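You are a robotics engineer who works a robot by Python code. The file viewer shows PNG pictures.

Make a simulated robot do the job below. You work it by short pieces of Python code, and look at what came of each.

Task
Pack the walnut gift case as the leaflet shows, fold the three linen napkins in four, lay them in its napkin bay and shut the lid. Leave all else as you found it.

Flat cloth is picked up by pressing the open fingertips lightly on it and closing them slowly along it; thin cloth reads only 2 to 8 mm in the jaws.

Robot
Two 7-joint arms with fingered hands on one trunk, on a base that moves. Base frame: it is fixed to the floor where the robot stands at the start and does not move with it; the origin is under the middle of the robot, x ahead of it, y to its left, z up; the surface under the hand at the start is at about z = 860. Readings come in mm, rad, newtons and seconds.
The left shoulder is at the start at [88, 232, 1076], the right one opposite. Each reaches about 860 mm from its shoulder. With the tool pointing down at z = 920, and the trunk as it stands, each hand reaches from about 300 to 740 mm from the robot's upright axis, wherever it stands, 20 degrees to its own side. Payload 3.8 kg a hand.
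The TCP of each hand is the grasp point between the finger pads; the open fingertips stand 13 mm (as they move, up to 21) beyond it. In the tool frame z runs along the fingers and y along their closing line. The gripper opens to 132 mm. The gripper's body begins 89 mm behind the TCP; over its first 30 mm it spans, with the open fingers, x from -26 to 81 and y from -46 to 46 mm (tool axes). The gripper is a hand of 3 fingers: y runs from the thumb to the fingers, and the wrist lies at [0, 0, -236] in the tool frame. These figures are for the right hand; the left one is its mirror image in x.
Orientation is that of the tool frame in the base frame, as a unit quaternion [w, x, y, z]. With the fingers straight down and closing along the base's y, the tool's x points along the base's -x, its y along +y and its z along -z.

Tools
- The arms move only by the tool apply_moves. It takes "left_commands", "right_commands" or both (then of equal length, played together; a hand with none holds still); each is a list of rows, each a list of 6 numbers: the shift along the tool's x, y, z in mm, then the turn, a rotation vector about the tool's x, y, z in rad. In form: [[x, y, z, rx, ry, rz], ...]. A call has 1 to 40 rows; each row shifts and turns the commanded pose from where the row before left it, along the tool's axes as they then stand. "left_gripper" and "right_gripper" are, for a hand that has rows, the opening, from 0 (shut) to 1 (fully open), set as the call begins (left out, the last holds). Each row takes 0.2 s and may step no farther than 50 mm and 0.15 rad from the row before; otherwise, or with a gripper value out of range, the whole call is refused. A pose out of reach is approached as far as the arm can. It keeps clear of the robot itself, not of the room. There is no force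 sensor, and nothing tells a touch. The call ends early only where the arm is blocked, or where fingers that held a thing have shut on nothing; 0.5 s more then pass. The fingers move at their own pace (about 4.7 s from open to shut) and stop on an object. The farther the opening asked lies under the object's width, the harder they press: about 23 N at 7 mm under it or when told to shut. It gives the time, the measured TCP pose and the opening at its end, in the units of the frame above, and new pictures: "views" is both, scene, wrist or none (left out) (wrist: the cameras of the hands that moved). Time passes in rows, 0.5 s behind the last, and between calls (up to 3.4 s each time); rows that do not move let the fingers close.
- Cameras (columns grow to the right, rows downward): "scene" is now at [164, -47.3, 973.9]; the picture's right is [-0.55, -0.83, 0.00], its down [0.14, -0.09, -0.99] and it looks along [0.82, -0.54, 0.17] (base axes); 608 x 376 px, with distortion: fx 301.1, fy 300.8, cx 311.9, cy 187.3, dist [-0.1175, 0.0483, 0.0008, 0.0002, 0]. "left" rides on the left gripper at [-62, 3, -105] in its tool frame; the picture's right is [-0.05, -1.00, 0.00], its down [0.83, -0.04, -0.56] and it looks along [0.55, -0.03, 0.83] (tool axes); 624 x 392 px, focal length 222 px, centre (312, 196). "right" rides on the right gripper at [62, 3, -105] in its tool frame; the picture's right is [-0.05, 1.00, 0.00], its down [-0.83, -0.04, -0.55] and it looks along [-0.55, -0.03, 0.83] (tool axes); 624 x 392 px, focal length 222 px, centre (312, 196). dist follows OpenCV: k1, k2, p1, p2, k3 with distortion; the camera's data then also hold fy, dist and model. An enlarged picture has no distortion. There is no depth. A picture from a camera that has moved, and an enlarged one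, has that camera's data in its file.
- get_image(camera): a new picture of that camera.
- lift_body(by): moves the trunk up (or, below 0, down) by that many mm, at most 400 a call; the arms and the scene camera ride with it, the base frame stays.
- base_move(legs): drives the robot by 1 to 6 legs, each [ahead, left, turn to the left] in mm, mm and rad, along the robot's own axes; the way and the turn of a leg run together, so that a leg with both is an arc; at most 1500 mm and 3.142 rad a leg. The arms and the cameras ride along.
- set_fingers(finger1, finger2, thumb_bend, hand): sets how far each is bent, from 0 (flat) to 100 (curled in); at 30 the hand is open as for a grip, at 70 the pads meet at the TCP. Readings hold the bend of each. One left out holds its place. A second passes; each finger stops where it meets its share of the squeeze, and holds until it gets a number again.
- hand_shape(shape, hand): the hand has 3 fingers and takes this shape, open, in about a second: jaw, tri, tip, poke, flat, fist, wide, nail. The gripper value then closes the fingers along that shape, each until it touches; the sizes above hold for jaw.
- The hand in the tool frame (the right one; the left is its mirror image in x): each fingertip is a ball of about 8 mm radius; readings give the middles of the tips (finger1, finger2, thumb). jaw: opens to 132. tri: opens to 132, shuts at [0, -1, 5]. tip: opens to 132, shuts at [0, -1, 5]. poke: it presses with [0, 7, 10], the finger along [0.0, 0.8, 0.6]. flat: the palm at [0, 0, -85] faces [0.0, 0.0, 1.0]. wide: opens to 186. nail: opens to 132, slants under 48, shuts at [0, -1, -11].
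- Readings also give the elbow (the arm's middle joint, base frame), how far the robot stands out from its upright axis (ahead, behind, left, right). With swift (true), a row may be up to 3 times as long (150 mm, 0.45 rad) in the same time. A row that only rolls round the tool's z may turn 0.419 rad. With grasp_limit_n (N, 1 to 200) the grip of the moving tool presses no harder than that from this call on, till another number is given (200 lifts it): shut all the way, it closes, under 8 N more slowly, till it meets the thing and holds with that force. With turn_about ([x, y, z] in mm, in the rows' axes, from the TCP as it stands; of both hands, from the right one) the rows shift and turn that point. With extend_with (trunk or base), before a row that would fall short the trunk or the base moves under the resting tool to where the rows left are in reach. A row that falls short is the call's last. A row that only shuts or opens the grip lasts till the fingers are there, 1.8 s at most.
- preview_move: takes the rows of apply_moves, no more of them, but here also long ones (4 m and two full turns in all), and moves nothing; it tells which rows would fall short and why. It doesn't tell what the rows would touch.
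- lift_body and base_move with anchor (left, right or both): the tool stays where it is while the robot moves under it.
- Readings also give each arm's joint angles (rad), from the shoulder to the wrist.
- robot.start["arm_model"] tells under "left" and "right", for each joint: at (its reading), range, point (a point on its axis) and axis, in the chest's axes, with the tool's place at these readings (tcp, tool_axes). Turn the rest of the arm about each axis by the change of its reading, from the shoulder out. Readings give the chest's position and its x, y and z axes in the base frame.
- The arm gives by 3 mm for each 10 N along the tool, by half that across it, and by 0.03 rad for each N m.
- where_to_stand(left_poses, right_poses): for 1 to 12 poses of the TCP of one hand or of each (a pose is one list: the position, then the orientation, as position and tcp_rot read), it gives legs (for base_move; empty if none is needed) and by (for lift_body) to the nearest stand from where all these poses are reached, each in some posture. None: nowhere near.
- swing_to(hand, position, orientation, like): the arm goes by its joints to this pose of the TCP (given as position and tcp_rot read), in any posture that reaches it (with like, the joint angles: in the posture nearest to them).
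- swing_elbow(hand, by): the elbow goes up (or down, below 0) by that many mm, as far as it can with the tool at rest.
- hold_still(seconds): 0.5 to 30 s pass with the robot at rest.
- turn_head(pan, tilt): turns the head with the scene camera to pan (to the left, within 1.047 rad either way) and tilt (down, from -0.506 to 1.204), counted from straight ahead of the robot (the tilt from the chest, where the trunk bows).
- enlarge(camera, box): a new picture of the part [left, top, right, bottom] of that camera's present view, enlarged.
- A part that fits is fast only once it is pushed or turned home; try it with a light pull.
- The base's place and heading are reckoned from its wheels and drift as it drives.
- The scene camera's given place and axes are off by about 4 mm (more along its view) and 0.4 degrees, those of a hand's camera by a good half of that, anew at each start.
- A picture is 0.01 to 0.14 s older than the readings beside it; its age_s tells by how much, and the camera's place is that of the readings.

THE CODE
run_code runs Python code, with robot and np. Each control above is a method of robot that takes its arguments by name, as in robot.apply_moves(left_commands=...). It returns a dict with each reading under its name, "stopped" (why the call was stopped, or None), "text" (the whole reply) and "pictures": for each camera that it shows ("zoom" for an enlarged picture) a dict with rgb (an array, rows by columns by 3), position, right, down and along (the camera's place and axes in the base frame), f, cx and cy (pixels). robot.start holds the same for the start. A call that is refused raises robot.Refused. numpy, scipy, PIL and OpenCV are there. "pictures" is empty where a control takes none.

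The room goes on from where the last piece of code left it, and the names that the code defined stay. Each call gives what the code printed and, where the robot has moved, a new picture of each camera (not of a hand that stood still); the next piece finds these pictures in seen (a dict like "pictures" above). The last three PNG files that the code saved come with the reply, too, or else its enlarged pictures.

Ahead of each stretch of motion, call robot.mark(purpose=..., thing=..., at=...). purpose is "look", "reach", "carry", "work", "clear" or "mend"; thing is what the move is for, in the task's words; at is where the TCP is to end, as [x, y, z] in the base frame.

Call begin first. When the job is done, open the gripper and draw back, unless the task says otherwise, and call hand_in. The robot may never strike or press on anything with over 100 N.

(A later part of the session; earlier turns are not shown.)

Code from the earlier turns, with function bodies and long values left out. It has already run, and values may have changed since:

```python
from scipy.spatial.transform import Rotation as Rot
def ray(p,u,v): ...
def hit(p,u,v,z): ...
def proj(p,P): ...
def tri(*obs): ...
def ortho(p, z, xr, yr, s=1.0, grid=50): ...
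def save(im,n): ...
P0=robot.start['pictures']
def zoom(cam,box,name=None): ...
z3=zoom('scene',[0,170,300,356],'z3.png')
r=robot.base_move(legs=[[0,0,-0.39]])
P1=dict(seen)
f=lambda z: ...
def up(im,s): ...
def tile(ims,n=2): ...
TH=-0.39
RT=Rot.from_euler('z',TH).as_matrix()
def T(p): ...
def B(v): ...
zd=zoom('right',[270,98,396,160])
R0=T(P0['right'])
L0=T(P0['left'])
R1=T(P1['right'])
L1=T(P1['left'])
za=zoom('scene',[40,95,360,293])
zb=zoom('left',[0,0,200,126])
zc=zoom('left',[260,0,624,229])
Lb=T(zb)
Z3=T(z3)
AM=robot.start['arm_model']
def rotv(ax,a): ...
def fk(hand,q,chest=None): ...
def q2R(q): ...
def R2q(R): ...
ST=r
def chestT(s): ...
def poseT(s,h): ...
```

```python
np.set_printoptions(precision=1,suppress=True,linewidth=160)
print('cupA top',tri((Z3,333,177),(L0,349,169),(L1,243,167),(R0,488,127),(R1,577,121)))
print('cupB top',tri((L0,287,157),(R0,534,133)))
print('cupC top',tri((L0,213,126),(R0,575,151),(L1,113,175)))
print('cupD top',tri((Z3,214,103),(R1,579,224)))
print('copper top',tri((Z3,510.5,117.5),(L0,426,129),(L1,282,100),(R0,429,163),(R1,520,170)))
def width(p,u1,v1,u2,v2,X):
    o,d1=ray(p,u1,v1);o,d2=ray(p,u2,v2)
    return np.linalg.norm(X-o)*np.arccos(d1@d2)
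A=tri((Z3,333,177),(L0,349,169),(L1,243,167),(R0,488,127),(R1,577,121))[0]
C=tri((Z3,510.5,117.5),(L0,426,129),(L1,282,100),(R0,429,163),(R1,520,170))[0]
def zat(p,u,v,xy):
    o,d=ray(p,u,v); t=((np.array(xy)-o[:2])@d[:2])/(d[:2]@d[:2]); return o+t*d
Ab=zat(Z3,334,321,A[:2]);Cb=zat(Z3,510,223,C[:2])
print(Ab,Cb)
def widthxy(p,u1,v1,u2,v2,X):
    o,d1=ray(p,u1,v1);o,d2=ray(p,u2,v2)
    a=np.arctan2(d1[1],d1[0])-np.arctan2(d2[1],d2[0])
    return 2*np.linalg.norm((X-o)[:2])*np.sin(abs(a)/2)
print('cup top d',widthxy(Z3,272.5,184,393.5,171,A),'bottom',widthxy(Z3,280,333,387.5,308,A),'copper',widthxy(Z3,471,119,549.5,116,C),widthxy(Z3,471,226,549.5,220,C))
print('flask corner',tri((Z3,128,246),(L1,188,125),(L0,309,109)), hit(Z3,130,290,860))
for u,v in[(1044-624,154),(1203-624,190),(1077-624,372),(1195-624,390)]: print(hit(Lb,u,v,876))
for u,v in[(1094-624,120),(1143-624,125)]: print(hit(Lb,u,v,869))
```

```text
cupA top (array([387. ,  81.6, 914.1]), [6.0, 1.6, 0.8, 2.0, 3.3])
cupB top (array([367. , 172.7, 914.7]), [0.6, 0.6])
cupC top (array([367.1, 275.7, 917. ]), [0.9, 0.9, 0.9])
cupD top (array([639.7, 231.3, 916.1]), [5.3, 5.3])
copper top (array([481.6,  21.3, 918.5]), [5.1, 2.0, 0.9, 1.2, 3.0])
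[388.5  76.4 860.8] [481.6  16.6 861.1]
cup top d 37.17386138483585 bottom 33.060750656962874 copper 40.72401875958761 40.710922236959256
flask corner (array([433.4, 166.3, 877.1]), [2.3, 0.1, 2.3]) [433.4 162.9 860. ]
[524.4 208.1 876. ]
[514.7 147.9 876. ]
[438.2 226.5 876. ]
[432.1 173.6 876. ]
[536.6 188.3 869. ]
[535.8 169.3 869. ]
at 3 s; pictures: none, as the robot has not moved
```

```python
from scipy.optimize import least_squares
def ori(yaw,tilt=0.,roll=0.):
    # yaw=0: tool x=-a,y=+b,z down. tilt: about tool y (positive moves fingertips toward tool +x). roll: about tool x
    R=Rot.from_euler('z',np.radians(yaw)).as_matrix()@np.diag([-1.,1,-1])
    return R@Rot.from_euler('y',np.radians(tilt)).as_matrix()@Rot.from_euler('x',np.radians(roll)).as_matrix()
def mkchest(a,b,phi,dz=0):
    Rz=Rot.from_euler('z',phi).as_matrix()
    C=np.array([[0.8807,0,-0.4737],[0,1,0],[0.4737,0,0.8807]]).T
    return Rz@np.array([44.7,0,1058.3+dz])+[a,b,0],Rz@C
def ik(hand,P,R,chest,q0,w=0.02):
    rg=np.array(AM[hand]['range']); q0=np.clip(np.array(q0,float),rg[:,0]+1e-3,rg[:,1]-1e-3)
    def res(q):
        t,Rt,_,_=fk(hand,q,chest)
        return np.r_[(t-P)/100,Rot.from_matrix(Rt@R.T).as_rotvec()*2,w*(q-q0)]
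    s=least_squares(res,q0,bounds=(rg[:,0],rg[:,1]),xtol=1e-5,ftol=1e-6)
    e=res(s.x); return s.x,np.linalg.norm(e[:3])*100,np.linalg.norm(e[3:6])/2
def segdist(A,B_,C,D):
    t=np.linspace(0,1,25)[:,None]; X=A+(B_-A)*t; Y=C+(D-C)*t
    return np.min(np.linalg.norm(X[:,None]-Y[None],axis=2))
LEAF=(np.array([482,-256,1122.]),np.array([482,-690,1122.]))
qL=ST['left_joint angles']
np.set_printoptions(precision=2)
tg={'flask':(479,190,872),'copper':(482,20,910),'tin':(520,335,905),'A':(388,79,905),'C':(367,276,905),'pf':(647,-221,890),'ptin':(730,-371,925),'pFR':(603,-371,925),'pMR':(667,-371,925)}
for stand in[(100,-270,0),(70,-220,-0.3)]:
  ch=mkchest(*stand); print('stand',stand,fk('left',qL,ch)[2][1])
  for yaw in(0,-90,-180,90,150):
    print(' yaw',yaw)
    for k,P in tg.items():
        q0=np.array(qL); q0[6]=np.clip((qL[6]-np.radians(yaw)+np.pi)%(2*np.pi)-np.pi,-3,3)
        q,e,er=ik('left',np.array(P,float),ori(yaw),ch,q0); pts=fk('left',q,ch)[2]
        print('  ',k,q,round(e,1),round(er,2),pts[3].round(0),round(min(segdist(pts[3],pts[5],*LEAF),segdist(pts[1],pts[3],*LEAF))))
```

```text
stand (100, -270, 0) [ 188.2   -38.4  1076.45]
 yaw 0
   flask [ 2.28  2.1  -1.84  2.07 -1.39  1.45 -1.17] 0.0 0.0 [ 195.  280. 1138.] 368
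   copper [ 2.35  1.76 -1.68  2.31 -1.27  1.47 -0.58] 0.0 0.0 [ 296.  253. 1167.] 277
   tin [ 2.27  2.   -1.85  1.46 -1.33  1.54 -1.67] 0.0 0.0 [ 227.  276. 1144.] 368
   A [ 2.97  2.25 -2.2   2.51 -1.34  1.77 -0.7 ] 2.4 0.01 [ 183.  285. 1079.] 350
   C [ 2.34  2.51 -1.74  2.08 -1.42  1.71 -1.52] 0.0 0.0 [  72.  263. 1097.] 368
   pf [ 2.29  0.82 -1.62  1.5  -1.25  1.42 -0.45] 0.0 0.0 [ 494.   33. 1162.] 160
   ptin [ 2.35  0.04 -1.61  0.2  -1.19  1.63 -0.92] 7.4 0.04 [ 464. -205. 1118.] 34
   pFR [ 2.42  0.44 -1.58  1.25 -1.16  1.47 -0.29] 0.0 0.0 [ 491.  -94. 1178.] 84
   pMR [ 2.38  0.31 -1.6   0.86 -1.16  1.55 -0.55] 0.0 0.0 [ 489. -131. 1156.] 88
 yaw -90
   flask [ 2.33  2.1  -1.88  2.07 -1.4   1.46 -2.74] 0.1 0.0 [ 195.  280. 1135.] 368
   copper [ 2.28  1.76 -1.59  2.31 -1.27  1.48 -2.14] 0.1 0.0 [ 297.  254. 1164.] 277
   tin [ 2.93  2.08 -2.38  1.59 -1.55  1.62 -3.  ] 15.2 0.14 [ 217.  281. 1117.] 371
   A [ 1.32  2.32 -0.77  2.51 -1.08  1.24 -2.46] 1.1 0.01 [ 152.  239. 1227.] 349
   C [ 2.72  2.55 -1.91  2.09 -1.56  1.94 -3.  ] 5.5 0.04 [  91.  268. 1037.] 369
   pf [ 2.17  0.81 -1.43  1.5  -1.37  1.54 -1.99] 0.0 0.0 [ 500.   39. 1130.] 161
   ptin [ 2.34  0.05 -1.56  0.2  -1.24  1.64 -2.49] 7.4 0.04 [ 464. -205. 1118.] 35
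   pFR [ 2.3   0.43 -1.38  1.25 -1.33  1.6  -1.82] 0.0 0.0 [ 502.  -90. 1145.] 81
   pMR [ 2.32  0.31 -1.44  0.86 -1.31  1.62 -2.09] 0.1 0.0 [ 494. -128. 1140.] 88
 yaw -180
   flask [ 2.28  2.1  -1.84  2.07 -1.39  1.45  1.97] 0.0 0.0 [ 195.  280. 1138.] 368
   copper [ 2.35  1.76 -1.68  2.31 -1.27  1.47  2.56] 0.0 0.0 [ 296.  253. 1167.] 277
   tin [ 2.27  2.   -1.85  1.46 -1.33  1.54  1.47] 0.0 0.0 [ 227.  276. 1144.] 368
   A [ 2.97  2.25 -2.2   2.51 -1.34  1.77  2.44] 2.4 0.01 [ 183.  285. 1079.] 350
   C [ 2.34  2.51 -1.74  2.08 -1.42  1.71  1.63] 0.0 0.0 [  72.  263. 1097.] 368
   pf [ 2.29  0.82 -1.62  1.5  -1.25  1.42  2.69] 0.0 0.0 [ 494.   33. 1162.] 160
   ptin [ 2.35  0.04 -1.61  0.2  -1.19  1.63  2.22] 7.4 0.04 [ 464. -205. 1118.] 34
   pFR [ 2.42  0.44 -1.58  1.25 -1.16  1.47  2.85] 0.0 0.0 [ 491.  -94. 1178.] 84
   pMR [ 2.38  0.31 -1.6   0.86 -1.16  1.55  2.59] 0.0 0.0 [ 489. -131. 1156.] 88
 yaw 90
   flask [ 2.25  0.58 -2.57  2.51 -2.13  1.69 -3.  ] 172.2 1.23 [ 511.  -18. 1115.] 226
   copper [ 2.24  0.47 -1.82  2.51 -1.54  2.01 -3.  ] 144.3 1.16 [ 510.  -69. 1116.] 143
   tin [ 2.09  1.   -2.57  2.51 -2.39  2.01 -3.  ] 224.3 1.54 [ 474.  120. 1095.] 333
   A [ 2.09  0.41 -1.67  2.51 -1.21  2.01 -3.  ] 171.3 1.1 [ 513.  -77. 1068.] 150
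   C [ 1.85  0.7  -2.57  2.51 -2.03  2.01 -3.  ] 199.7 1.37 [496.  54. 999.] 311
   pf [ 2.73  0.66 -2.57  1.63 -2.86 -0.6  -3.  ] 63.6 0.59 [ 452.  -25. 1263.] 174
   ptin [ 2.62  0.31 -2.57  0.92 -2.86 -1.04 -2.86] 22.3 0.51 [ 469. -130. 1210.] 123
   pFR [ 2.97  0.25 -2.57  1.47 -2.86 -0.81 -2.72] 31.9 0.31 [ 391. -163. 1297.] 84
   pMR [ 2.81  0.31 -2.57  1.26 -2.86 -0.87 -2.81] 29.5 0.43 [ 432. -139. 1264.] 107
 yaw 150
   flask [ 2.56  1.3  -2.57  2.51 -2.13  1.4  -3.  ] 114.8 0.83 [ 400.  170. 1205.] 271
   copper [ 1.85  1.2  -0.93  2.51 -1.34  2.01 -3.  ] 87.6 0.58 [ 441.  170. 1091.] 149
   tin [ 2.27  1.77 -2.57  2.27 -2.86  1.27 -3.  ] 157.2 1.15 [ 290.  264. 1138.] 368
   A [ 1.76  1.3  -0.82  2.51 -1.06  2.01 -3.  ] 105.7 0.62 [ 415.  198. 1088.] 173
   C [ 2.39  1.39 -2.57  2.51 -2.05  1.67 -3.  ] 148.5 1.07 [ 389.  199. 1168.] 317
   pf [ 2.94  0.6  -2.57  2.1  -1.88  0.32 -3.  ] 42.3 0.51 [ 409.  -52. 1313.] 90
   ptin [ 2.91  0.31 -2.57  1.71 -1.73  0.11 -3.  ] 50.7 0.68 [ 410. -141. 1290.] 48
   pFR [ 2.95  0.45 -2.25  1.98 -1.58  0.46 -3.  ] 43.4 0.55 [ 399. -108. 1313.] 19
   pMR [ 2.97  0.34 -2.51  1.84 -1.68  0.13 -3.  ] 47.5 0.61 [ 395. -137. 1306.] 23
stand (70, -220, -0.3) [ 222.71  -24.81 1076.45]
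 yaw 0
   flask [ 2.28  2.5  -1.81  2.2  -1.44  1.57 -1.11] 0.0 0.0 [ 200.  297. 1105.] 349
   copper [ 2.39  2.09 -1.71  2.43 -1.28  1.56 -0.45] 0.0 0.0 [ 326.  275. 1140.] 277
   tin [ 2.28  2.42 -1.78  1.62 -1.44  1.65 -1.6 ] 0.0 0.0 [ 225.  297. 1113.] 349
   A [ 2.86  2.56 -1.95  2.51 -1.26  2.01 -0.63] 18.9 0.1 [ 235.  293. 1016.] 352
   C [ 1.71  2.57 -1.57  1.98 -1.18  1.55 -1.52] 42.2 0.25 [ 175.  269. 1193.] 353
   pf [ 2.27  1.11 -1.67  1.63 -1.26  1.41 -0.33] 0.0 0.0 [ 526.   50. 1166.] 165
   ptin [ 2.29  0.4  -1.65  0.44 -1.18  1.63 -0.76] 0.1 0.0 [ 506. -174. 1131.] 79
   pFR [ 2.37  0.71 -1.63  1.36 -1.17  1.47 -0.17] 0.0 0.0 [ 525.  -83. 1180.] 99
   pMR [ 2.33  0.63 -1.64  1.03 -1.18  1.53 -0.4 ] 0.0 0.0 [ 525. -108. 1163.] 115
 yaw -90
   flask [ 2.36  2.51 -1.85  2.2  -1.47  1.62 -2.67] 0.1 0.0 [ 201.  298. 1091.] 349
   copper [ 2.46  2.09 -1.78  2.43 -1.29  1.58 -2.02] 0.1 0.0 [ 328.  276. 1137.] 277
   tin [ 2.44  2.45 -1.84  1.71 -1.57  1.74 -3.  ] 11.9 0.1 [ 225.  299. 1089.] 349
   A [ 2.86  2.56 -1.95  2.51 -1.26  2.01 -2.2 ] 18.9 0.1 [ 235.  293. 1017.] 352
   C [ 1.82  2.57 -1.59  2.01 -1.24  1.62 -3.  ] 42.4 0.25 [ 172.  276. 1176.] 352
   pf [ 2.12  1.11 -1.46  1.63 -1.36  1.52 -1.86] 0.0 0.0 [ 533.   55. 1135.] 166
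   ptin [ 2.27  0.4  -1.55  0.44 -1.28  1.65 -2.32] 0.3 0.0 [ 508. -173. 1128.] 80
   pFR [ 2.24  0.7  -1.4   1.36 -1.33  1.6  -1.7 ] 0.0 0.0 [ 536.  -80. 1145.] 97
   pMR [ 2.25  0.63 -1.46  1.03 -1.32  1.61 -1.95] 0.1 0.0 [ 531. -105. 1141.] 116
 yaw -180
   flask [ 2.28  2.5  -1.81  2.2  -1.44  1.57  2.03] 0.0 0.0 [ 200.  297. 1105.] 349
   copper [ 2.39  2.09 -1.71  2.43 -1.28  1.56  2.69] 0.0 0.0 [ 327.  275. 1140.] 277
   tin [ 2.28  2.42 -1.78  1.62 -1.44  1.65  1.54] 0.0 0.0 [ 225.  297. 1113.] 349
   A [ 1.55  2.57 -1.12  2.51 -0.99  1.3   2.21] 18.9 0.1 [ 185.  252. 1227.] 355
   C [ 1.71  2.57 -1.57  1.98 -1.18  1.55  1.63] 42.2 0.25 [ 175.  269. 1193.] 353
   pf [ 2.27  1.11 -1.67  1.63 -1.26  1.41  2.82] 0.0 0.0 [ 526.   50. 1166.] 165
   ptin [ 2.29  0.4  -1.65  0.43 -1.18  1.64  2.38] 0.1 0.0 [ 506. -175. 1131.] 78
   pFR [ 2.37  0.71 -1.63  1.36 -1.17  1.47  2.97] 0.0 0.0 [ 525.  -83. 1180.] 99
   pMR [ 2.33  0.63 -1.64  1.03 -1.18  1.53  2.74] 0.0 0.0 [ 525. -108. 1163.] 115
 yaw 90
   flask [ 1.97  0.82 -2.57  2.51 -2.16  1.84 -3.  ] 168.3 1.2 [ 550.   -4. 1045.] 258
   copper [ 2.13  0.78 -1.47  2.51 -1.2   2.01 -3.  ] 156.1 1.03 [ 546.  -50. 1115.] 116
   tin [ 1.67  1.44 -2.57  2.51 -2.86  2.01 -3.  ] 214.8 1.46 [ 470.  192. 1052.] 351
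   A [ 1.91  0.21  1.35  2.51  1.17  2.01 -2.09] 19.9 0.11 [ 521. -148. 1015.] 157
   C [ 1.53  0.92 -2.57  2.51 -2.19  2.01 -3.  ] 199.8 1.28 [513.  77. 943.] 329
   pf [ 2.81  0.8  -2.57  2.32 -2.58  0.64 -3.  ] 95.6 0.76 [ 472.  -43. 1283.] 104
   ptin [ 2.17  0.38 -2.57  0.03 -2.86 -1.69 -2.68] 6.9 0.6 [ 523. -155. 1073.] 119
   pFR [ 2.78  0.62 -2.57  1.54 -2.86 -0.7  -2.76] 46.9 0.56 [ 466. -102. 1276.] 103
   pMR [ 2.58  0.6  -2.57  1.11 -2.86 -1.04 -2.8 ] 32.8 0.62 [ 501. -109. 1220.] 143
 yaw 150
   flask [ 1.34  1.68 -0.91  2.51 -1.6   2.01 -3.  ] 116.0 0.93 [ 424.  233. 1092.] 215
   copper [ 1.55  1.44 -0.6   2.51 -1.2   2.01 -3.  ] 79.0 0.49 [ 477.  182. 1078.] 156
   tin [-0.03  2.57 -1.08  1.41 -2.86 -1.11 -3.  ] 17.6 0.14 [ 391.  142. 1265.] 370
   A [ 1.19  1.54 -0.13  2.51 -0.88  2.01 -3.  ] 100.9 0.56 [ 437.  225. 1066.] 207
   C [ 0.14  2.57 -1.34  1.72 -2.86 -1.11 -3.  ] 65.3 0.45 [ 362.  153. 1280.] 375
   pf [ 2.88  0.9  -2.57  2.17 -1.8   0.6  -3.  ] 43.8 0.49 [ 459.  -11. 1297.] 84
   ptin [ 2.83  0.6  -2.57  1.77 -1.69  0.35 -3.  ] 50.1 0.66 [ 454. -107. 1287.] 62
   pFR [ 2.49  0.81 -1.75  1.91 -1.57  1.19 -3.  ] 44.4 0.49 [ 514.  -54. 1216.] 8
   pMR [ 2.93  0.57 -2.57  1.9  -1.6   0.34 -3.  ] 45.3 0.59 [ 430. -113. 1310.] 30
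at 3 s; pictures: none, as the robot has not moved
```

```python
robot.mark(purpose='reach',thing='flask',at=B([472,-15,1222]))
ST=robot.lift_body(by=118)
print(ST['text'])
r=robot.turn_head(pan=0.3,tilt=0.5); ST=r
print(r['text'])
print(T(r['pictures']['scene'])['position'],T(r['pictures']['scene'])['along'])
for h in('left','right'):
    o=fk(h,ST[h+'_joint angles'],chestT(ST)); print(h,o[0].round(1),poseT(ST,h)[0].round(1)); print(o[2].round(0))
```

```text
t: 4.8
left_position: [432.4, -195.3, 1219.1]
left_tcp_rot: [-0.002, 0.198, 0.98, -0.002]
left_width: 131.7
left_shape: jaw
left_bend: [30.0, 30.0, 30.0]
left_fingertips: [[-12.6, 73.8, 4.2], [12.1, 73.5, 4.8], [0.3, -75.2, 3.4]]
left_joint angles: [2.152, 0.52, -1.229, 1.044, -1.204, 1.89, -0.497]
left_elbow: [377.1, 81.1, 1352.0]
right_position: [138.8, -481.8, 1333.3]
right_tcp_rot: [0.001, 0.197, 0.98, 0.001]
right_width: 131.7
right_shape: jaw
right_bend: [30.0, 30.0, 30.0]
right_fingertips: [[11.9, 74.7, 4.5], [-11.9, 74.1, 4.7], [0.7, -74.9, 4.4]]
right_joint angles: [0.195, 2.564, 0.229, 1.372, -0.586, 1.897, 1.709]
right_elbow: [-124.0, -396.0, 1451.0]
trunk travel left (down, up): [-477.0, 4.0]
robot x, y, heading: [0.1, -0.1, -0.4]
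stands out: [560.0, 280.0, 310.0, 490.0]
chest position: [-10.4, 4.2, 1179.3]
chest axes: [[0.9119, -0.3826, -0.1488], [0.3869, 0.9221, 0.0], [0.1372, -0.0576, 0.9889]]
head pan, tilt: [-0.599, -0.002]
t: 6.4
left_position: [430.8, -194.2, 1221.4]
left_tcp_rot: [0.0, 0.198, 0.98, -0.003]
left_width: 131.7
left_shape: jaw
left_bend: [30.0, 30.0, 30.0]
left_fingertips: [[-12.6, 73.8, 4.2], [12.1, 73.5, 4.8], [0.3, -75.2, 3.4]]
left_joint angles: [2.154, 0.522, -1.229, 1.045, -1.204, 1.888, -0.496]
left_elbow: [375.9, 82.1, 1352.9]
right_position: [136.5, -480.9, 1334.8]
right_tcp_rot: [0.003, 0.197, 0.98, 0.0]
right_width: 131.7
right_shape: jaw
right_bend: [30.0, 30.0, 30.0]
right_fingertips: [[11.9, 74.7, 4.5], [-11.9, 74.1, 4.7], [0.7, -74.9, 4.4]]
right_joint angles: [0.201, 2.564, 0.227, 1.374, -0.588, 1.897, 1.71]
right_elbow: [-124.9, -395.0, 1451.0]
trunk travel left (down, up): [-477.0, 4.0]
robot x, y, heading: [0.0, 0.0, -0.4]
stands out: [560.0, 280.0, 310.0, 490.0]
chest position: [-11.9, 5.1, 1179.7]
chest axes: [[0.9121, -0.3828, -0.1465], [0.387, 0.9221, 0.0], [0.1351, -0.0567, 0.9892]]
head pan, tilt: [0.3, 0.497]
[ 196.3    25.88 1063.2 ] [ 0.84  0.25 -0.48]
left [ 472.3  -16.4 1221.7] [ 472.3  -15.8 1221.4]
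[[   8.  174. 1177.]
 [  30.  233. 1204.]
 [ 116.  238. 1248.]
 [ 317.  219. 1353.]
 [ 382.  155. 1394.]
 [ 472.  -15. 1458.]
 [ 472.  -15. 1403.]]
right [ 309.1 -392.7 1335.2] [ 309.1 -392.9 1334.8]
[[   6. -174. 1177.]
 [   9. -243. 1177.]
 [   8. -296. 1257.]
 [  34. -413. 1451.]
 [ 118. -418. 1505.]
 [ 307. -393. 1571.]
 [ 308. -393. 1516.]]
at 6 s; pictures: scene, right, left
```

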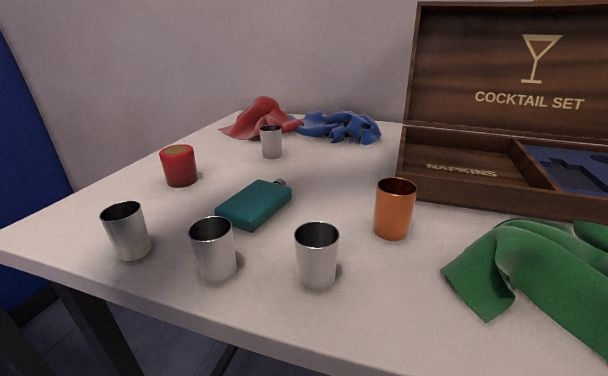

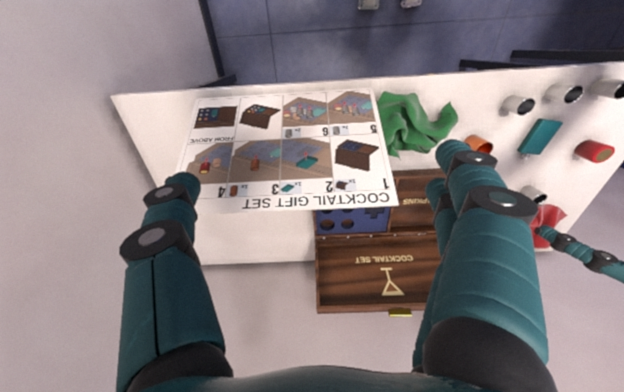

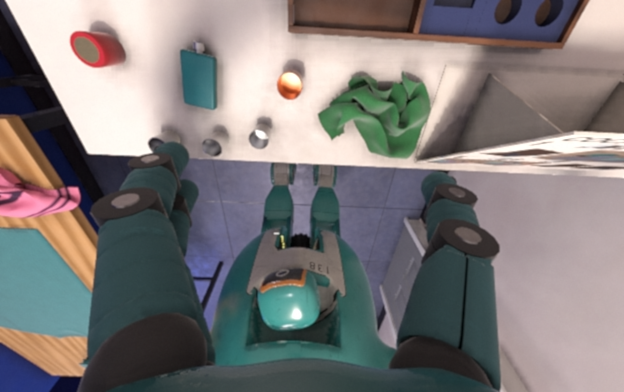

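```python
P2=dict(seen); L2=T(P2['left']);R2=T(P2['right']);S2=T(P2['scene'])
zb=zoom('left',[200,150,400,350],'zb.png'); Lbody=T(zb)
za=zoom('scene',[85,110,325,300]); Sa=T(za); save(up(za['rgb'],2),'za.png')
zc=zoom('left',[400,0,600,126]); Lc=T(zc); save(up(zc['rgb'],2),'zc.png')
save(up(P1['left']['rgb'][150:350,200:400],3),'zb0.png')
save(tile([up(P1['left']['rgb'][150:350,200:400],3),up(P2['left']['rgb'][150:350,200:400],3)]),'zb.png')
save(up(za['rgb'],2),'za.png');save(up(zc['rgb'],2),'zc.png')
```

```text
at 6 s; pictures: zb.png, za.png, zc.png
```

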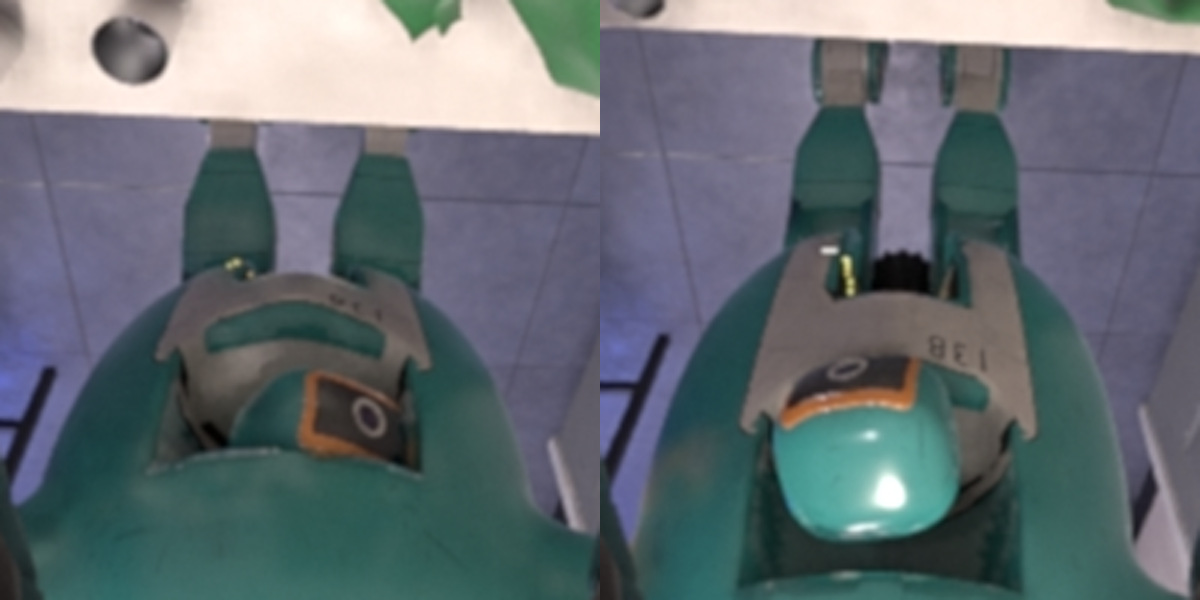

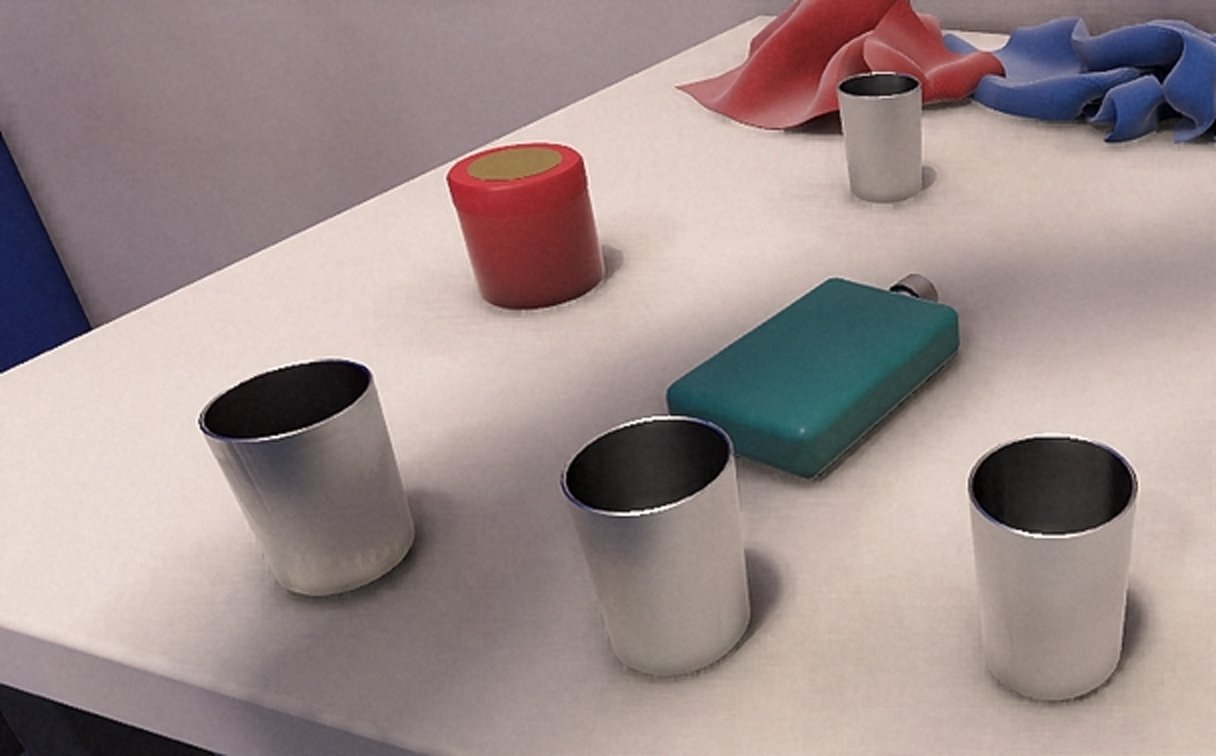

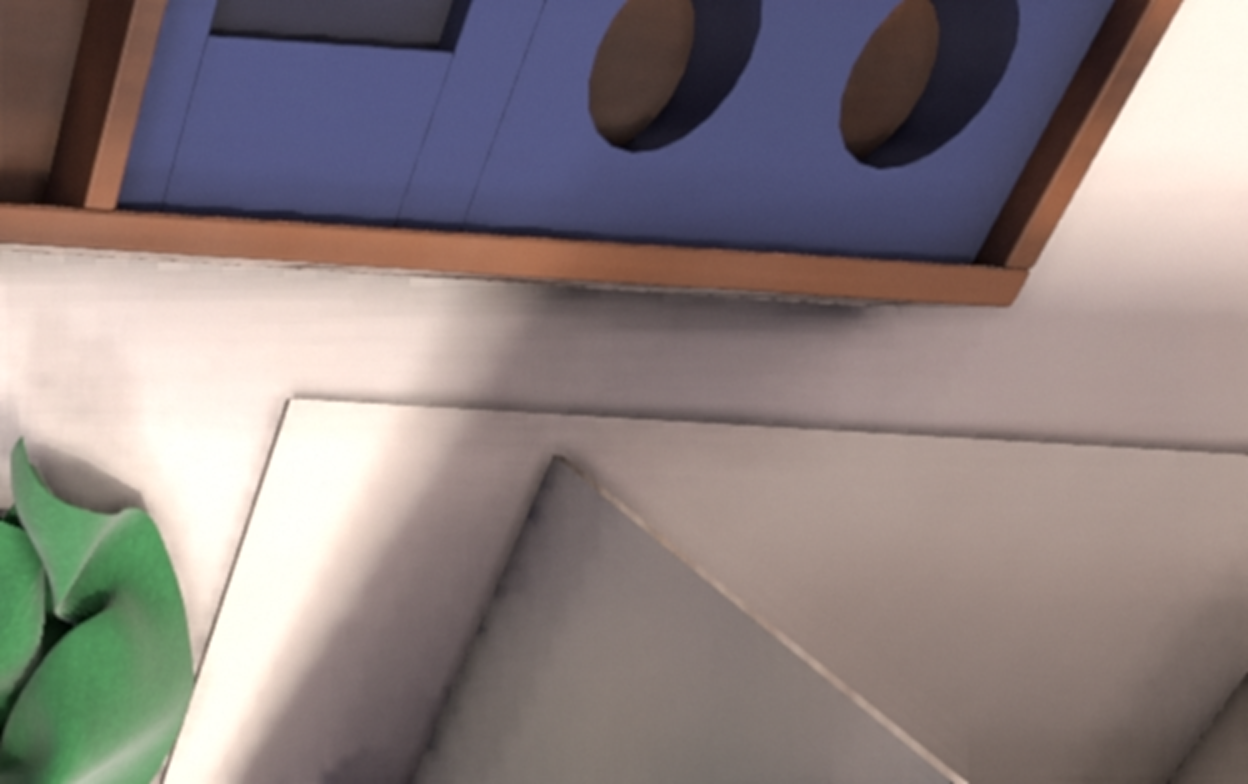

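```python
C1=(RT.T@np.array([41.6,-17.2,1058.2]),RT.T@np.array([[0.8121,-0.3405,-0.4738],[0.3866,0.9223,-0.0002],[0.437,-0.183,0.8806]]).T)
C2=chestT(ST)
def inchest(p,ch):
    q=dict(p);c,C=ch;q['position']=C.T@(p['position']-c)
    for k in('right','down','along'):q[k]=C.T@p[k]
    return q
for (u1,v1),(u2,v2) in[((160,358),(148,430)),((428,368),(433,436)),((190,280),(200,243)),((408,290),(403,248)),((350,305),(355,352))]:
    X,e=tri((inchest(L1,C1),200+u1/3,150+v1/3),(inchest(L2,C2),200+u2/3,150+v2/3)); print(C2[1]@X+C2[0],e)
print('feet',hit(L2,282,165,100),hit(L2,282,165,0))
for n,(u,v) in dict(C=(288,399),B=(649,465),A=(1053,484),D=(880,85)).items(): print(n,hit(Sa,u/2,v/2,915))
print('tin',tri((Sa,515/2,162/2),(L2,88,48),(R2,603,154)))
print('A',tri((Sa,1053/2,484/2),(L2,258,140),(R2,526,107)))
print('B',tri((Sa,649/2,465/2),(L2,211,148),(R2,573,97)))
print('cu',tri((S2,396,187),(L2,289,86),(L1,282,100),(L0,426,129)))
print('front holes',hit(Lc,675/2,55/2,888),hit(Lc,930/2,72/2,888))
```

```text
[ 133.16   92.68 1070.51] [0.9, 0.9]
[ 128.08  -95.13 1067.14] [0.0, 0.0]
[ 76.84 109.97 833.31] [8.7, 8.7]
[  64.53 -109.95  818.31] [6.4, 6.4]
[ 149.9   -41.89 1018.1 ] [1.3, 1.3]
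feet [-61.07 138.79 100.  ] [-109.7   151.04    0.  ]
C [361.06 263.12 915.  ]
B [363.23 164.82 915.  ]
A [382.41  77.99 915.  ]
D [631.39 227.6  915.  ]
tin (array([519.05, 332.34, 911.98]), [4.9, 1.4, 5.4])
A (array([386.11,  81.64, 915.07]), [3.8, 1.2, 2.8])
B (array([368.7 , 172.56, 915.47]), [6.1, 3.1, 4.6])
cu (array([481.72,  21.98, 916.32]), [1.0, 0.8, 0.8, 1.3])
front holes [ 598.33 -309.58  888.  ] [ 597.98 -374.19  888.  ]
at 6 s; pictures: none, as the robot has not moved
```

```python
for u,v in[(405,218),(380,320),(420,222),(202,305),(222,262)]: print((u,v),hit(L2,u,v,0))
for u,v in[(222,85),(200,0),(212,88),(460,68)]: print('R',(u,v),hit(R2,u,v,0))
Crel=(Rot.from_euler('z',0.01).as_matrix()@C2[0],Rot.from_euler('z',0.01).as_matrix()@C2[1])
def mkchest(a,b,phi,dz=0):
    Rz=Rot.from_euler('z',phi).as_matrix()
    return Rz@Crel[0]+[a,b,dz],Rz@Crel[1]
qL=ST['left_joint angles']
tg={'flask':(479,190,885,171),'copper':(482,21,920,135),'tin':(519,333,912,135),'A':(386,81,918,135),'C':(367,276,918,135),'D':(638,233,918,135),'pf':(647,-221,903,180),'ptin':(730,-371,920,135),'ptinH':(730,-371,1000,135),'pFR':(600,-371,920,135),'pFL':(600,-306,920,135),'pMR':(667,-371,920,135)}
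for stand in[(150,-310,-0.15),(150,-260,-0.25),(160,-280,-0.2)]:
    ch=mkchest(*stand); print('stand',stand,fk('left',qL,ch)[2][1])
    for k,P in tg.items():
        q0=np.array(qL); q0[6]=qL[6]+np.radians(P[3])
        q,e,er=ik('left',np.array(P[:3],float),ori(P[3]),ch,q0); pts=fk('left',q,ch)[2]
        print('  ',k,q,round(e,1),round(er,2),pts[3].round(0),round(min(segdist(pts[3],pts[5],*LEAF),segdist(pts[1],pts[3],*LEAF))))
poses=[B(P[:3])+R2q(RT@ori(P[3])) for P in tg.values()]
print(robot.where_to_stand(left_poses=poses)['text'])
```

```text
(405, 218) [-519.47 -780.53    0.  ]
(380, 320) [-2016.06  -908.82     0.  ]
(420, 222) [-554.46 -908.82    0.  ]
(202, 305) [-1780.69  1048.4     -0.  ]
(222, 262) [-1084.47   714.29     0.  ]
R (222, 85) [ 406.32 -921.95    0.  ]
R (200, 0) [  30.31 -922.74    0.  ]
R (212, 88) [ 418.62 -985.13    0.  ]
R (460, 68) [398.34 441.15   0.  ]
stand (150, -310, -0.15) [ 212.08  -82.98 1204.17]
   flask [ 1.56  2.09 -1.98  2.   -1.45  0.99  1.69] 0.0 0.0 [ 230.  231. 1282.] 328
   copper [ 1.58  1.89 -1.74  2.37 -1.57  1.14  1.72] 0.0 0.0 [ 297.  221. 1280.] 279
   tin [ 1.5   1.96 -1.97  1.39 -1.1   1.08  0.49] 0.0 0.0 [ 270.  228. 1276.] 328
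   A [ 2.35  2.57 -2.42  2.51 -1.79  1.58  1.38] 1.0 0.01 [ 125.  225. 1159.] 333
   C [ 1.72  2.51 -2.07  1.98 -1.47  1.19  0.66] 0.0 0.0 [  96.  213. 1263.] 328
   D [ 1.38  1.68 -1.62  1.31 -1.22  1.21  0.79] 0.0 0.0 [ 356.  206. 1249.] 329
   pf [ 1.55  0.94 -1.44  1.68 -1.55  1.36  2.77] 0.0 0.0 [ 515.   40. 1201.] 165
   ptin [ 1.7   0.36 -1.45  0.81 -1.45  1.44  1.72] 0.0 0.0 [ 530. -151. 1190.] 124
   ptinH [ 1.82  0.4  -1.4   0.81 -1.4   1.57  1.72] 0.0 0.0 [ 529. -150. 1233.] 154
   pFR [ 1.68  0.58 -1.43  1.55 -1.53  1.41  2.25] 0.0 0.0 [ 538.  -82. 1202.] 107
   pFL [ 1.62  0.77 -1.42  1.73 -1.55  1.41  2.22] 0.0 0.0 [ 532.  -19. 1204.] 113
   pMR [ 1.69  0.51 -1.44  1.24 -1.49  1.42  2.  ] 0.0 0.0 [ 537. -105. 1199.] 131
stand (150, -260, -0.25) [ 234.44  -40.31 1204.17]
   flask [ 1.57  2.21 -2.02  2.18 -1.56  0.99  1.87] 0.0 0.0 [ 243.  273. 1285.] 336
   copper [ 1.58  1.9  -1.74  2.49 -1.63  1.15  1.93] 0.0 0.0 [ 344.  255. 1280.] 279
   tin [ 1.68  2.18 -2.1   1.63 -1.27  1.1   0.67] 0.0 0.0 [ 255.  275. 1276.] 336
   A [ 2.37  2.57 -2.46  2.51 -1.71  1.61  1.49] 19.5 0.11 [ 181.  275. 1156.] 341
   C [ 1.16  2.57 -1.88  2.18 -1.3   0.83  0.71] 0.1 0.0 [ 146.  230. 1350.] 338
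   D [ 1.48  1.83 -1.78  1.55 -1.24  1.14  0.95] 0.0 0.0 [ 363.  251. 1270.] 336
   pf [ 1.55  0.95 -1.44  1.71 -1.55  1.36  2.9 ] 0.0 0.0 [ 548.   54. 1202.] 169
   ptin [ 1.7   0.36 -1.45  0.78 -1.45  1.45  1.78] 0.0 0.0 [ 545. -139. 1190.] 137
   ptinH [ 1.82  0.4  -1.41  0.78 -1.4   1.57  1.78] 0.0 0.0 [ 543. -138. 1232.] 165
   pFR [ 1.68  0.56 -1.44  1.5  -1.52  1.41  2.31] 0.0 0.0 [ 558.  -79. 1202.] 114
   pFL [ 1.63  0.75 -1.42  1.71 -1.55  1.41  2.32] 0.0 0.0 [ 560.  -14. 1204.] 119
   pMR [ 1.69  0.5  -1.44  1.2  -1.48  1.42  2.07] 0.0 0.0 [ 555.  -97. 1198.] 141
stand (160, -280, -0.2) [ 233.35  -56.36 1204.17]
   flask [ 1.57  2.18 -2.01  2.13 -1.53  0.99  1.8 ] 0.0 0.0 [ 237.  257. 1284.] 327
   copper [ 1.58  1.9  -1.74  2.47 -1.62  1.15  1.86] 0.0 0.0 [ 327.  245. 1280.] 279
   tin [ 1.64  2.11 -2.07  1.57 -1.22  1.09  0.61] 0.0 0.0 [ 260.  258. 1278.] 327
   A [ 2.34  2.57 -2.43  2.51 -1.72  1.59  1.43] 15.1 0.09 [ 160.  256. 1161.] 331
   C [ 1.41  2.57 -1.97  2.12 -1.39  1.    0.69] 0.1 0.0 [ 118.  224. 1312.] 327
   D [ 1.45  1.79 -1.73  1.5  -1.24  1.16  0.9 ] 0.0 0.0 [ 360.  237. 1265.] 327
   pf [ 1.55  0.95 -1.44  1.73 -1.56  1.36  2.87] 0.0 0.0 [ 542.   52. 1201.] 168
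   ptin [ 1.7   0.38 -1.45  0.86 -1.45  1.44  1.8 ] 0.0 0.0 [ 549. -135. 1191.] 141
   ptinH [ 1.82  0.42 -1.4   0.86 -1.4   1.56  1.8 ] 0.0 0.0 [ 547. -134. 1234.] 169
   pFR [ 1.68  0.56 -1.43  1.55 -1.53  1.41  2.32] 0.0 0.0 [ 559.  -79. 1202.] 114
   pFL [ 1.63  0.75 -1.42  1.74 -1.55  1.41  2.31] 0.0 0.0 [ 557.  -14. 1204.] 118
   pMR [ 1.69  0.5  -1.44  1.26 -1.49  1.42  2.07] 0.0 0.0 [ 557.  -96. 1199.] 142
legs: [[225.0, -375.0, 0.0], [0.0, 0.0, -0.262]]
by: 0.0
at 6 s; pictures: scene
```

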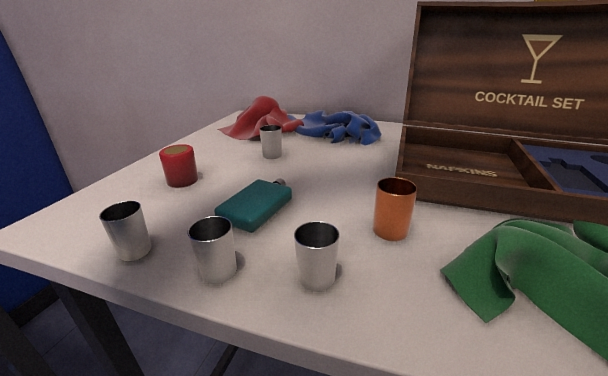

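```python
def baseT(s):
    x,y,h=s['robot x, y, heading']; p=RT.T@np.array([x,y,0]); return p[0],p[1],h-TH
def relrow(P0_,R0_,P1_,R1_):
    return list(R0_.T@(P1_-P0_))+list(Rot.from_matrix(R0_.T@R1_).as_rotvec())
def emul(stand,P,R,hand='left'):
    a,b,ph=baseT(ST)
    M=Rot.from_euler('z',ph-stand[2]).as_matrix()
    return M@(np.array(P,float)-[stand[0],stand[1],0])+[a,b,0],M@R
def prev(hand,poses):
    P,R=poseT(ST,hand);rows=[]
    for P1_,R1_ in poses:
        rows.append([float(x) for x in relrow(P,R,P1_,R1_)]);P,R=P1_,R1_
    return robot.preview_move(**{hand+'_commands':rows})
for stand in[(150,-310,-0.15)]:
    for k,P in tg.items():
        o=prev('left',[emul(stand,(480,50,1050),ori(90)),emul(stand,P[:3],ori(P[3]))])
        print(k,o['text'])
```

```text
flask every row is in reach
left fingertips at the last pose, as now bent (base frame): [[402.0, 340.0, 881.0], [424.0, 331.0, 881.0], [472.0, 473.0, 882.0]]
copper every row is in reach
left fingertips at the last pose, as now bent (base frame): [[334.0, 212.0, 916.0], [346.0, 191.0, 916.0], [468.0, 277.0, 917.0]]
tin every row is in reach
left fingertips at the last pose, as now bent (base frame): [[447.0, 505.0, 908.0], [459.0, 484.0, 908.0], [581.0, 571.0, 909.0]]
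A every row is in reach
left fingertips at the last pose, as now bent (base frame): [[256.0, 294.0, 914.0], [268.0, 273.0, 914.0], [390.0, 359.0, 915.0]]
C every row is in reach
left fingertips at the last pose, as now bent (base frame): [[285.0, 487.0, 914.0], [298.0, 467.0, 914.0], [420.0, 553.0, 915.0]]
D every row is in reach
left fingertips at the last pose, as now bent (base frame): [[537.0, 379.0, 914.0], [550.0, 358.0, 914.0], [672.0, 444.0, 915.0]]
pf every row is in reach
left fingertips at the last pose, as now bent (base frame): [[474.0, -105.0, 899.0], [497.0, -111.0, 899.0], [522.0, 37.0, 900.0]]
ptin every row is in reach
left fingertips at the last pose, as now bent (base frame): [[477.0, -229.0, 915.0], [489.0, -250.0, 915.0], [611.0, -164.0, 917.0]]
ptinH every row is in reach
left fingertips at the last pose, as now bent (base frame): [[477.0, -230.0, 995.0], [489.0, -250.0, 995.0], [611.0, -164.0, 997.0]]
pFR every row is in reach
left fingertips at the last pose, as now bent (base frame): [[351.0, -197.0, 915.0], [363.0, -218.0, 915.0], [485.0, -132.0, 917.0]]
pFL every row is in reach
left fingertips at the last pose, as now bent (base frame): [[367.0, -134.0, 915.0], [380.0, -155.0, 915.0], [502.0, -69.0, 917.0]]
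pMR every row is in reach
left fingertips at the last pose, as now bent (base frame): [[416.0, -214.0, 915.0], [428.0, -234.0, 915.0], [550.0, -148.0, 917.0]]
at 6 s; pictures: scene
```

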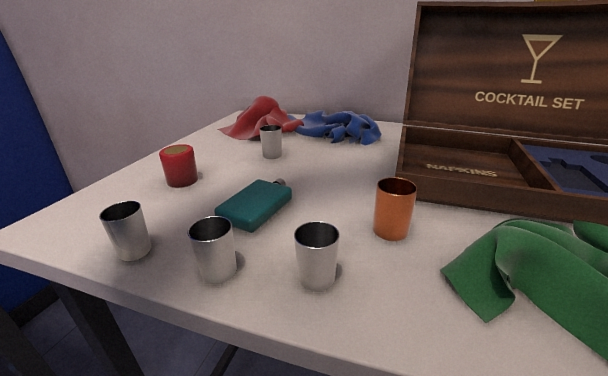

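```python
D0=np.diag([-1.,1,-1])
def v6(P,R,yaw0=0):
    # R = Rz(yaw) D0 Ry(t) Rx(r) = Rz(yaw) Ry(t) Rx(-r) D0
    y,t,r_=Rot.from_matrix(R@D0).as_euler('ZYX',degrees=True)
    y=yaw0+(y-yaw0+180)%360-180
    return np.r_[P,y,t,-r_]
assert np.allclose(v6(np.zeros(3),ori(30,20,10))[3:],[30,20,10])
CMD={}
def sync(h=None):
    for k in([h] if h else['left','right']):
        CMD[k]=v6(*poseT(ST,k),CMD[k][3] if k in CMD else 0)
sync()
def traj(W,vs,blend=40,acc=0.33):
    W=np.array(W,float); n=len(W)-1; nh=W.shape[1]//6
    def glen(d):
        return max(max(np.linalg.norm(d[6*k:6*k+3]),np.linalg.norm(d[6*k+3:6*k+6])*5) for k in range(nh))
    Ls=[glen(W[i+1]-W[i]) for i in range(n)]
    bl=[0]+[min(blend[i-1] if hasattr(blend,'__len__') else blend,Ls[i-1]*(0.5 if i>1 else .8),Ls[i]*(0.5 if i<n-1 else .8)) for i in range(1,n)]+[0]
    pts=[];vv=[]
    for i in range(n):
        if Ls[i]<1e-6: continue
        u=(W[i+1]-W[i])/Ls[i]; A=W[i]+u*bl[i]; E=W[i+1]-u*bl[i+1]
        m=max(2,int(Ls[i]/1.0))
        for t in np.linspace(0,1,m,endpoint=False): pts.append(A+(E-A)*t); vv.append(vs[i])
        if i<n-1 and bl[i+1]>0:
            F=W[i+1]+(W[i+2]-W[i+1])/Ls[i+1]*bl[i+1]
            for t in np.linspace(0,1,max(2,int(2*bl[i+1])),endpoint=False):
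                pts.append((1-t)**2*E+2*t*(1-t)*W[i+1]+t*t*F); vv.append(vs[i]*(1-t)+vs[i+1]*t)
    pts.append(W[-1]); pts=np.array(pts); vv=np.array(vv,float)
    ds=np.array([max(glen(pts[i+1]-pts[i]),1e-6) for i in range(len(pts)-1)])
    a_=acc*45; v=np.r_[0,np.minimum(vv[:-1],vv[1:]),0]
    for i in range(len(ds)): v[i+1]=min(v[i+1],np.sqrt(v[i]**2+2*a_*ds[i]))
    for i in range(len(ds))[::-1]: v[i]=min(v[i],np.sqrt(v[i+1]**2+2*a_*ds[i]))
    tt=np.r_[0,np.cumsum(ds/np.maximum((v[1:]+v[:-1])/2,1e-3))]
    N=max(1,int(np.ceil(tt[-1]))); ts=np.linspace(0,tt[-1],N+1)
    return np.stack([np.interp(ts,tt,pts[:,k]) for k in range(pts.shape[1])],1)
def torows(X):
    return [[round(float(x),5) for x in relrow(X[i,:3],ori(*X[i,3:]),X[i+1,:3],ori(*X[i+1,3:]))] for i in range(len(X)-1)]
def fill(h,wps):
    out=[CMD[h].copy()]
    for w in wps:
        x=out[-1].copy()
        for i,e in enumerate(w):
            if e is not None: x[i]=e
        out.append(x)
    return np.array(out)
PIC={}
def show(hs=('left','right')):
    for h in hs:
        m=v6(*poseT(ST,h),CMD[h][3])
        print(h,'at',m.round(1),'err',(m-CMD[h]).round(1),'w',ST[h+'_width'],'q',np.array(ST[h+'_joint angles']).round(2),'elbow',(RT.T@np.array(ST[h+'_elbow'])).round(0),'tips',ST[h+'_fingertips'])
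    print('t',ST['t'],'stopped',ST['stopped'],'chest',chestT(ST)[0].round(0))
def play(Xs,g,views=None,**kw):
    global ST
    N=len(next(iter(Xs.values())))-1
    rows={h:torows(X) for h,X in Xs.items()}
    nch=int(np.ceil(N/40)); cut=np.linspace(0,N,nch+1).astype(int)
    for c in range(nch):
        args=dict(kw)
        for h in Xs:
            args[h+'_commands']=rows[h][cut[c]:cut[c+1]]
            if c==0 and g.get(h) is not None: args[h+'_gripper']=float(np.clip(g[h]/132.,0,1))
        if views and c==nch-1: args['views']=views
        ST=robot.apply_moves(**args)
        for h in Xs: CMD[h]=Xs[h][cut[c+1]].copy()
        extra=[l for l in ST['text'].split('\n') if not any(l.startswith(k) for k in('t:','left_','right_','trunk tr','robot x','stands','chest','head'))]
        if extra: print('NOTE',extra)
        if ST['stopped'] or any('short' in l for l in extra):
            show(Xs.keys()); raise RuntimeError('stopped: '+str(ST['stopped']))
    for k,p in ST['pictures'].items(): PIC[k]=T(p)
    return ST
def go(left=None,right=None,v=42,blend=40,gl=None,gr=None,views=None,dry=False,acc=0.33,quiet=False,**kw):
    hs=[h for h,w in(('left',left),('right',right)) if w is not None]
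    W=np.concatenate([fill(h,dict(left=left,right=right)[h]) for h in hs],1)
    vs=v if hasattr(v,'__len__') else [v]*(len(W)-1)
    X=traj(W,vs,blend,acc); Xs={h:X[:,6*i:6*i+6] for i,h in enumerate(hs)}
    if dry:
        idx=np.unique(np.linspace(0,len(X)-1,min(len(X),41)).astype(int))
        print(len(X)-1,'rows:',robot.preview_move(**{h+'_commands':torows(Xs[h][idx]) for h in hs})['text'].split('fingertips')[0]); return Xs
    play(Xs,dict(left=gl,right=gr),views,**kw)
    if not quiet: show(hs)
def grip(gl=None,gr=None,n=1,quiet=False,**kw):
    hs=[h for h,w in(('left',gl),('right',gr)) if w is not None]
    play({h:np.array([CMD[h]]*(n+1)) for h in hs},dict(left=gl,right=gr),**kw)
    if not quiet: show(hs)
def mark(p,t,at): robot.mark(purpose=p,thing=t,at=B(at[:3]))
def img(cam): return T(robot.get_image(camera=cam)['pictures'][cam])
def zoomat(cam,P,half,p=None):
    p=p or img(cam); u,v=proj(p,P); H,W=p['rgb'].shape[:2]; hw=half; hh=half*H/W
    u=np.clip(u,hw,W-hw); v=np.clip(v,hh,H-hh)
    return T(zoom(cam,[round(u-hw),round(v-hh),round(u+hw),round(v+hh)]))
zf=zoomat('left',(479,190,875),64)
save(ortho(zf,879,(410,560),(130,250),6,grid=10),'o.png')
```

```text
at 6 s; pictures: o.png
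```

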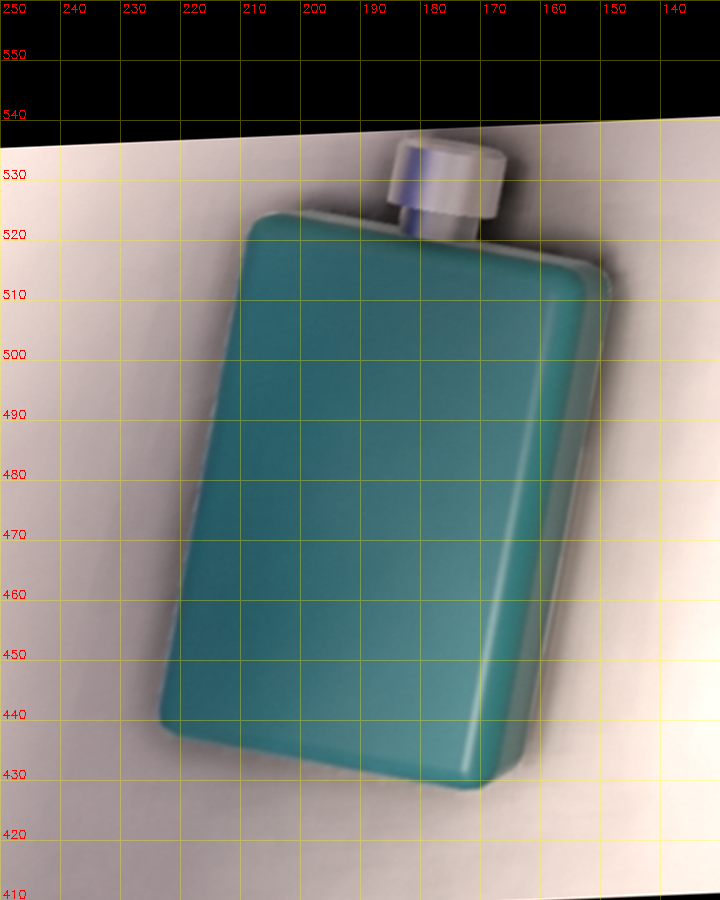

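```python
mark('reach','flask',(478,188.5,886))
go(left=[(478,188.5,1010,-10.5,0,0),(478,188.5,935)],gl=80,blend=70,views='both')
pl=PIC['left']
save(ortho(pl,879,(410,560),(120,260),5,grid=10),'o.png')
zs=zoomat('scene',(478,188,890),70); save(zs['rgb'],'zs.png')
```

```text
NOTE ["left joints allow a turn about the tool's z of: [2.269, -3.665]"]
left at [477.6 189.2 935.8 -10.5   0.1   0.1] err [-0.4  0.7  0.8 -0.   0.1  0.1] w 79.9 q [ 1.56  1.04 -1.4   1.71 -1.5   1.41 -0.75] elbow [ 295.  422. 1218.] tips [[-11.6, 47.6, 5.1], [12.4, 48.0, 5.7], [0.1, -49.2, 4.6]]
t 9.3 stopped None chest [ -14.   -0. 1181.]
at 9 s; pictures: scene, left, o.png, zs.png
```

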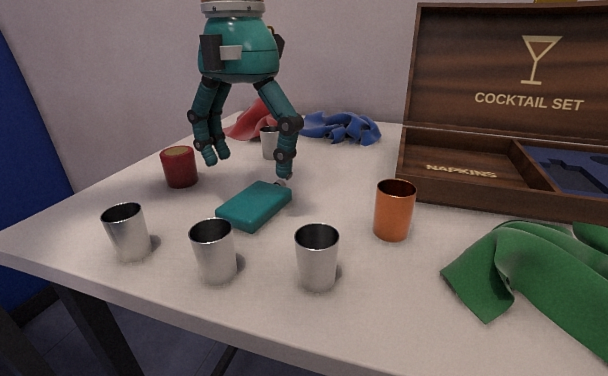

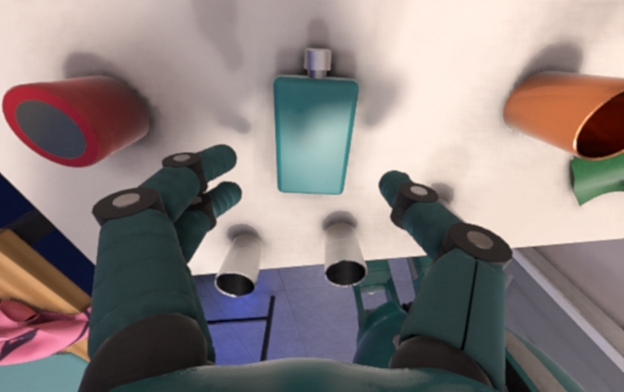

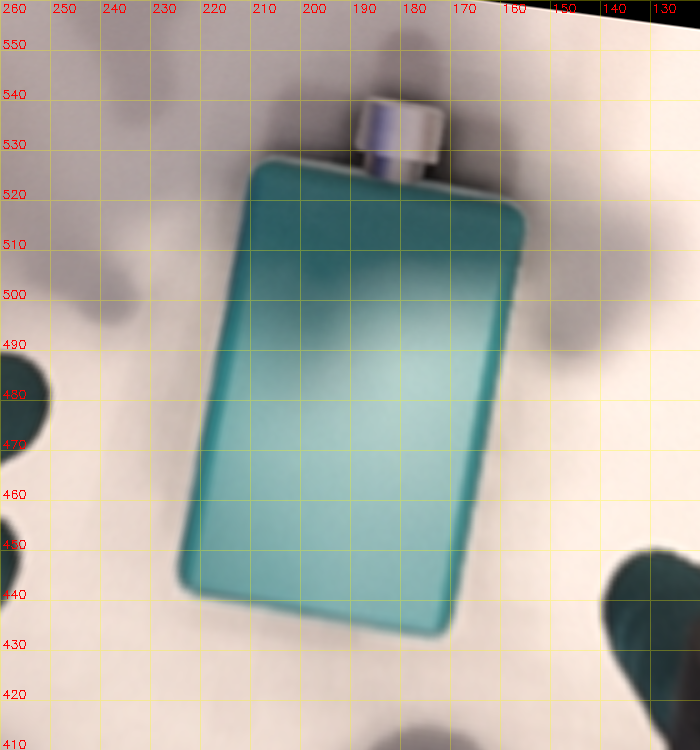

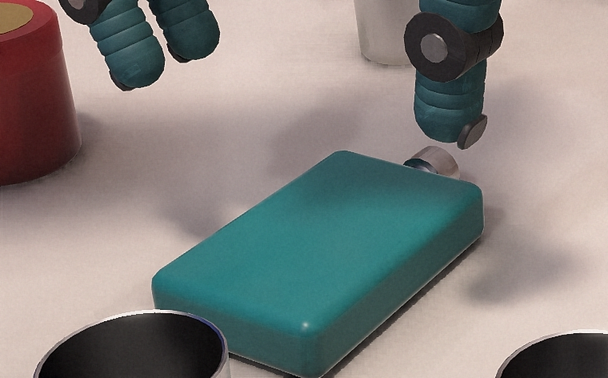

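```python
def tipsT(h):
    P,R=poseT(ST,h); return np.array([P+R@np.array(t) for t in ST[h+'_fingertips']])
tp=tipsT('left'); print(tp)
print(proj(zs,tp)); print(proj(zs,[(435,172,877),(517,157,877),(526,208,877),(443,223,877)]))
print('thumb',zat(zs,446,113,tp[2,:2]),'f',zat(zs,192,34,tp[0,:2]),zat(zs,137,62,tp[1,:2]))
print('corners',zat(zs,307,331,(435,172)),zat(zs,478,185,(517,157)),zat(zs,341,152,(526,208)),zat(zs,157,275,(443,223)), 'bottom',zat(zs,482,238,(516,155)))
print(proj(pl,tp))
```

```text
[[497.73 233.86 930.57]
 [474.21 238.64 930.  ]
 [468.53 140.84 931.32]]
[[183.98  12.55]
 [122.84  42.21]
 [444.88  88.52]]
[[293.27 318.52]
 [462.49 180.54]
 [325.3  146.05]
 [138.32 271.33]]
thumb [468.52 140.87 924.49] f [498.48 232.78 923.73] [475.88 236.43 923.67]
corners [436.56 169.38 872.59] [518.72 152.62 875.24] [528.27 203.77 874.36] [445.81 219.38 874.77] bottom [517.39 151.44 857.09]
[[226.82 158.32]
 [232.93 195.19]
 [400.54 185.95]]
at 9 s; pictures: none, as the robot has not moved
```

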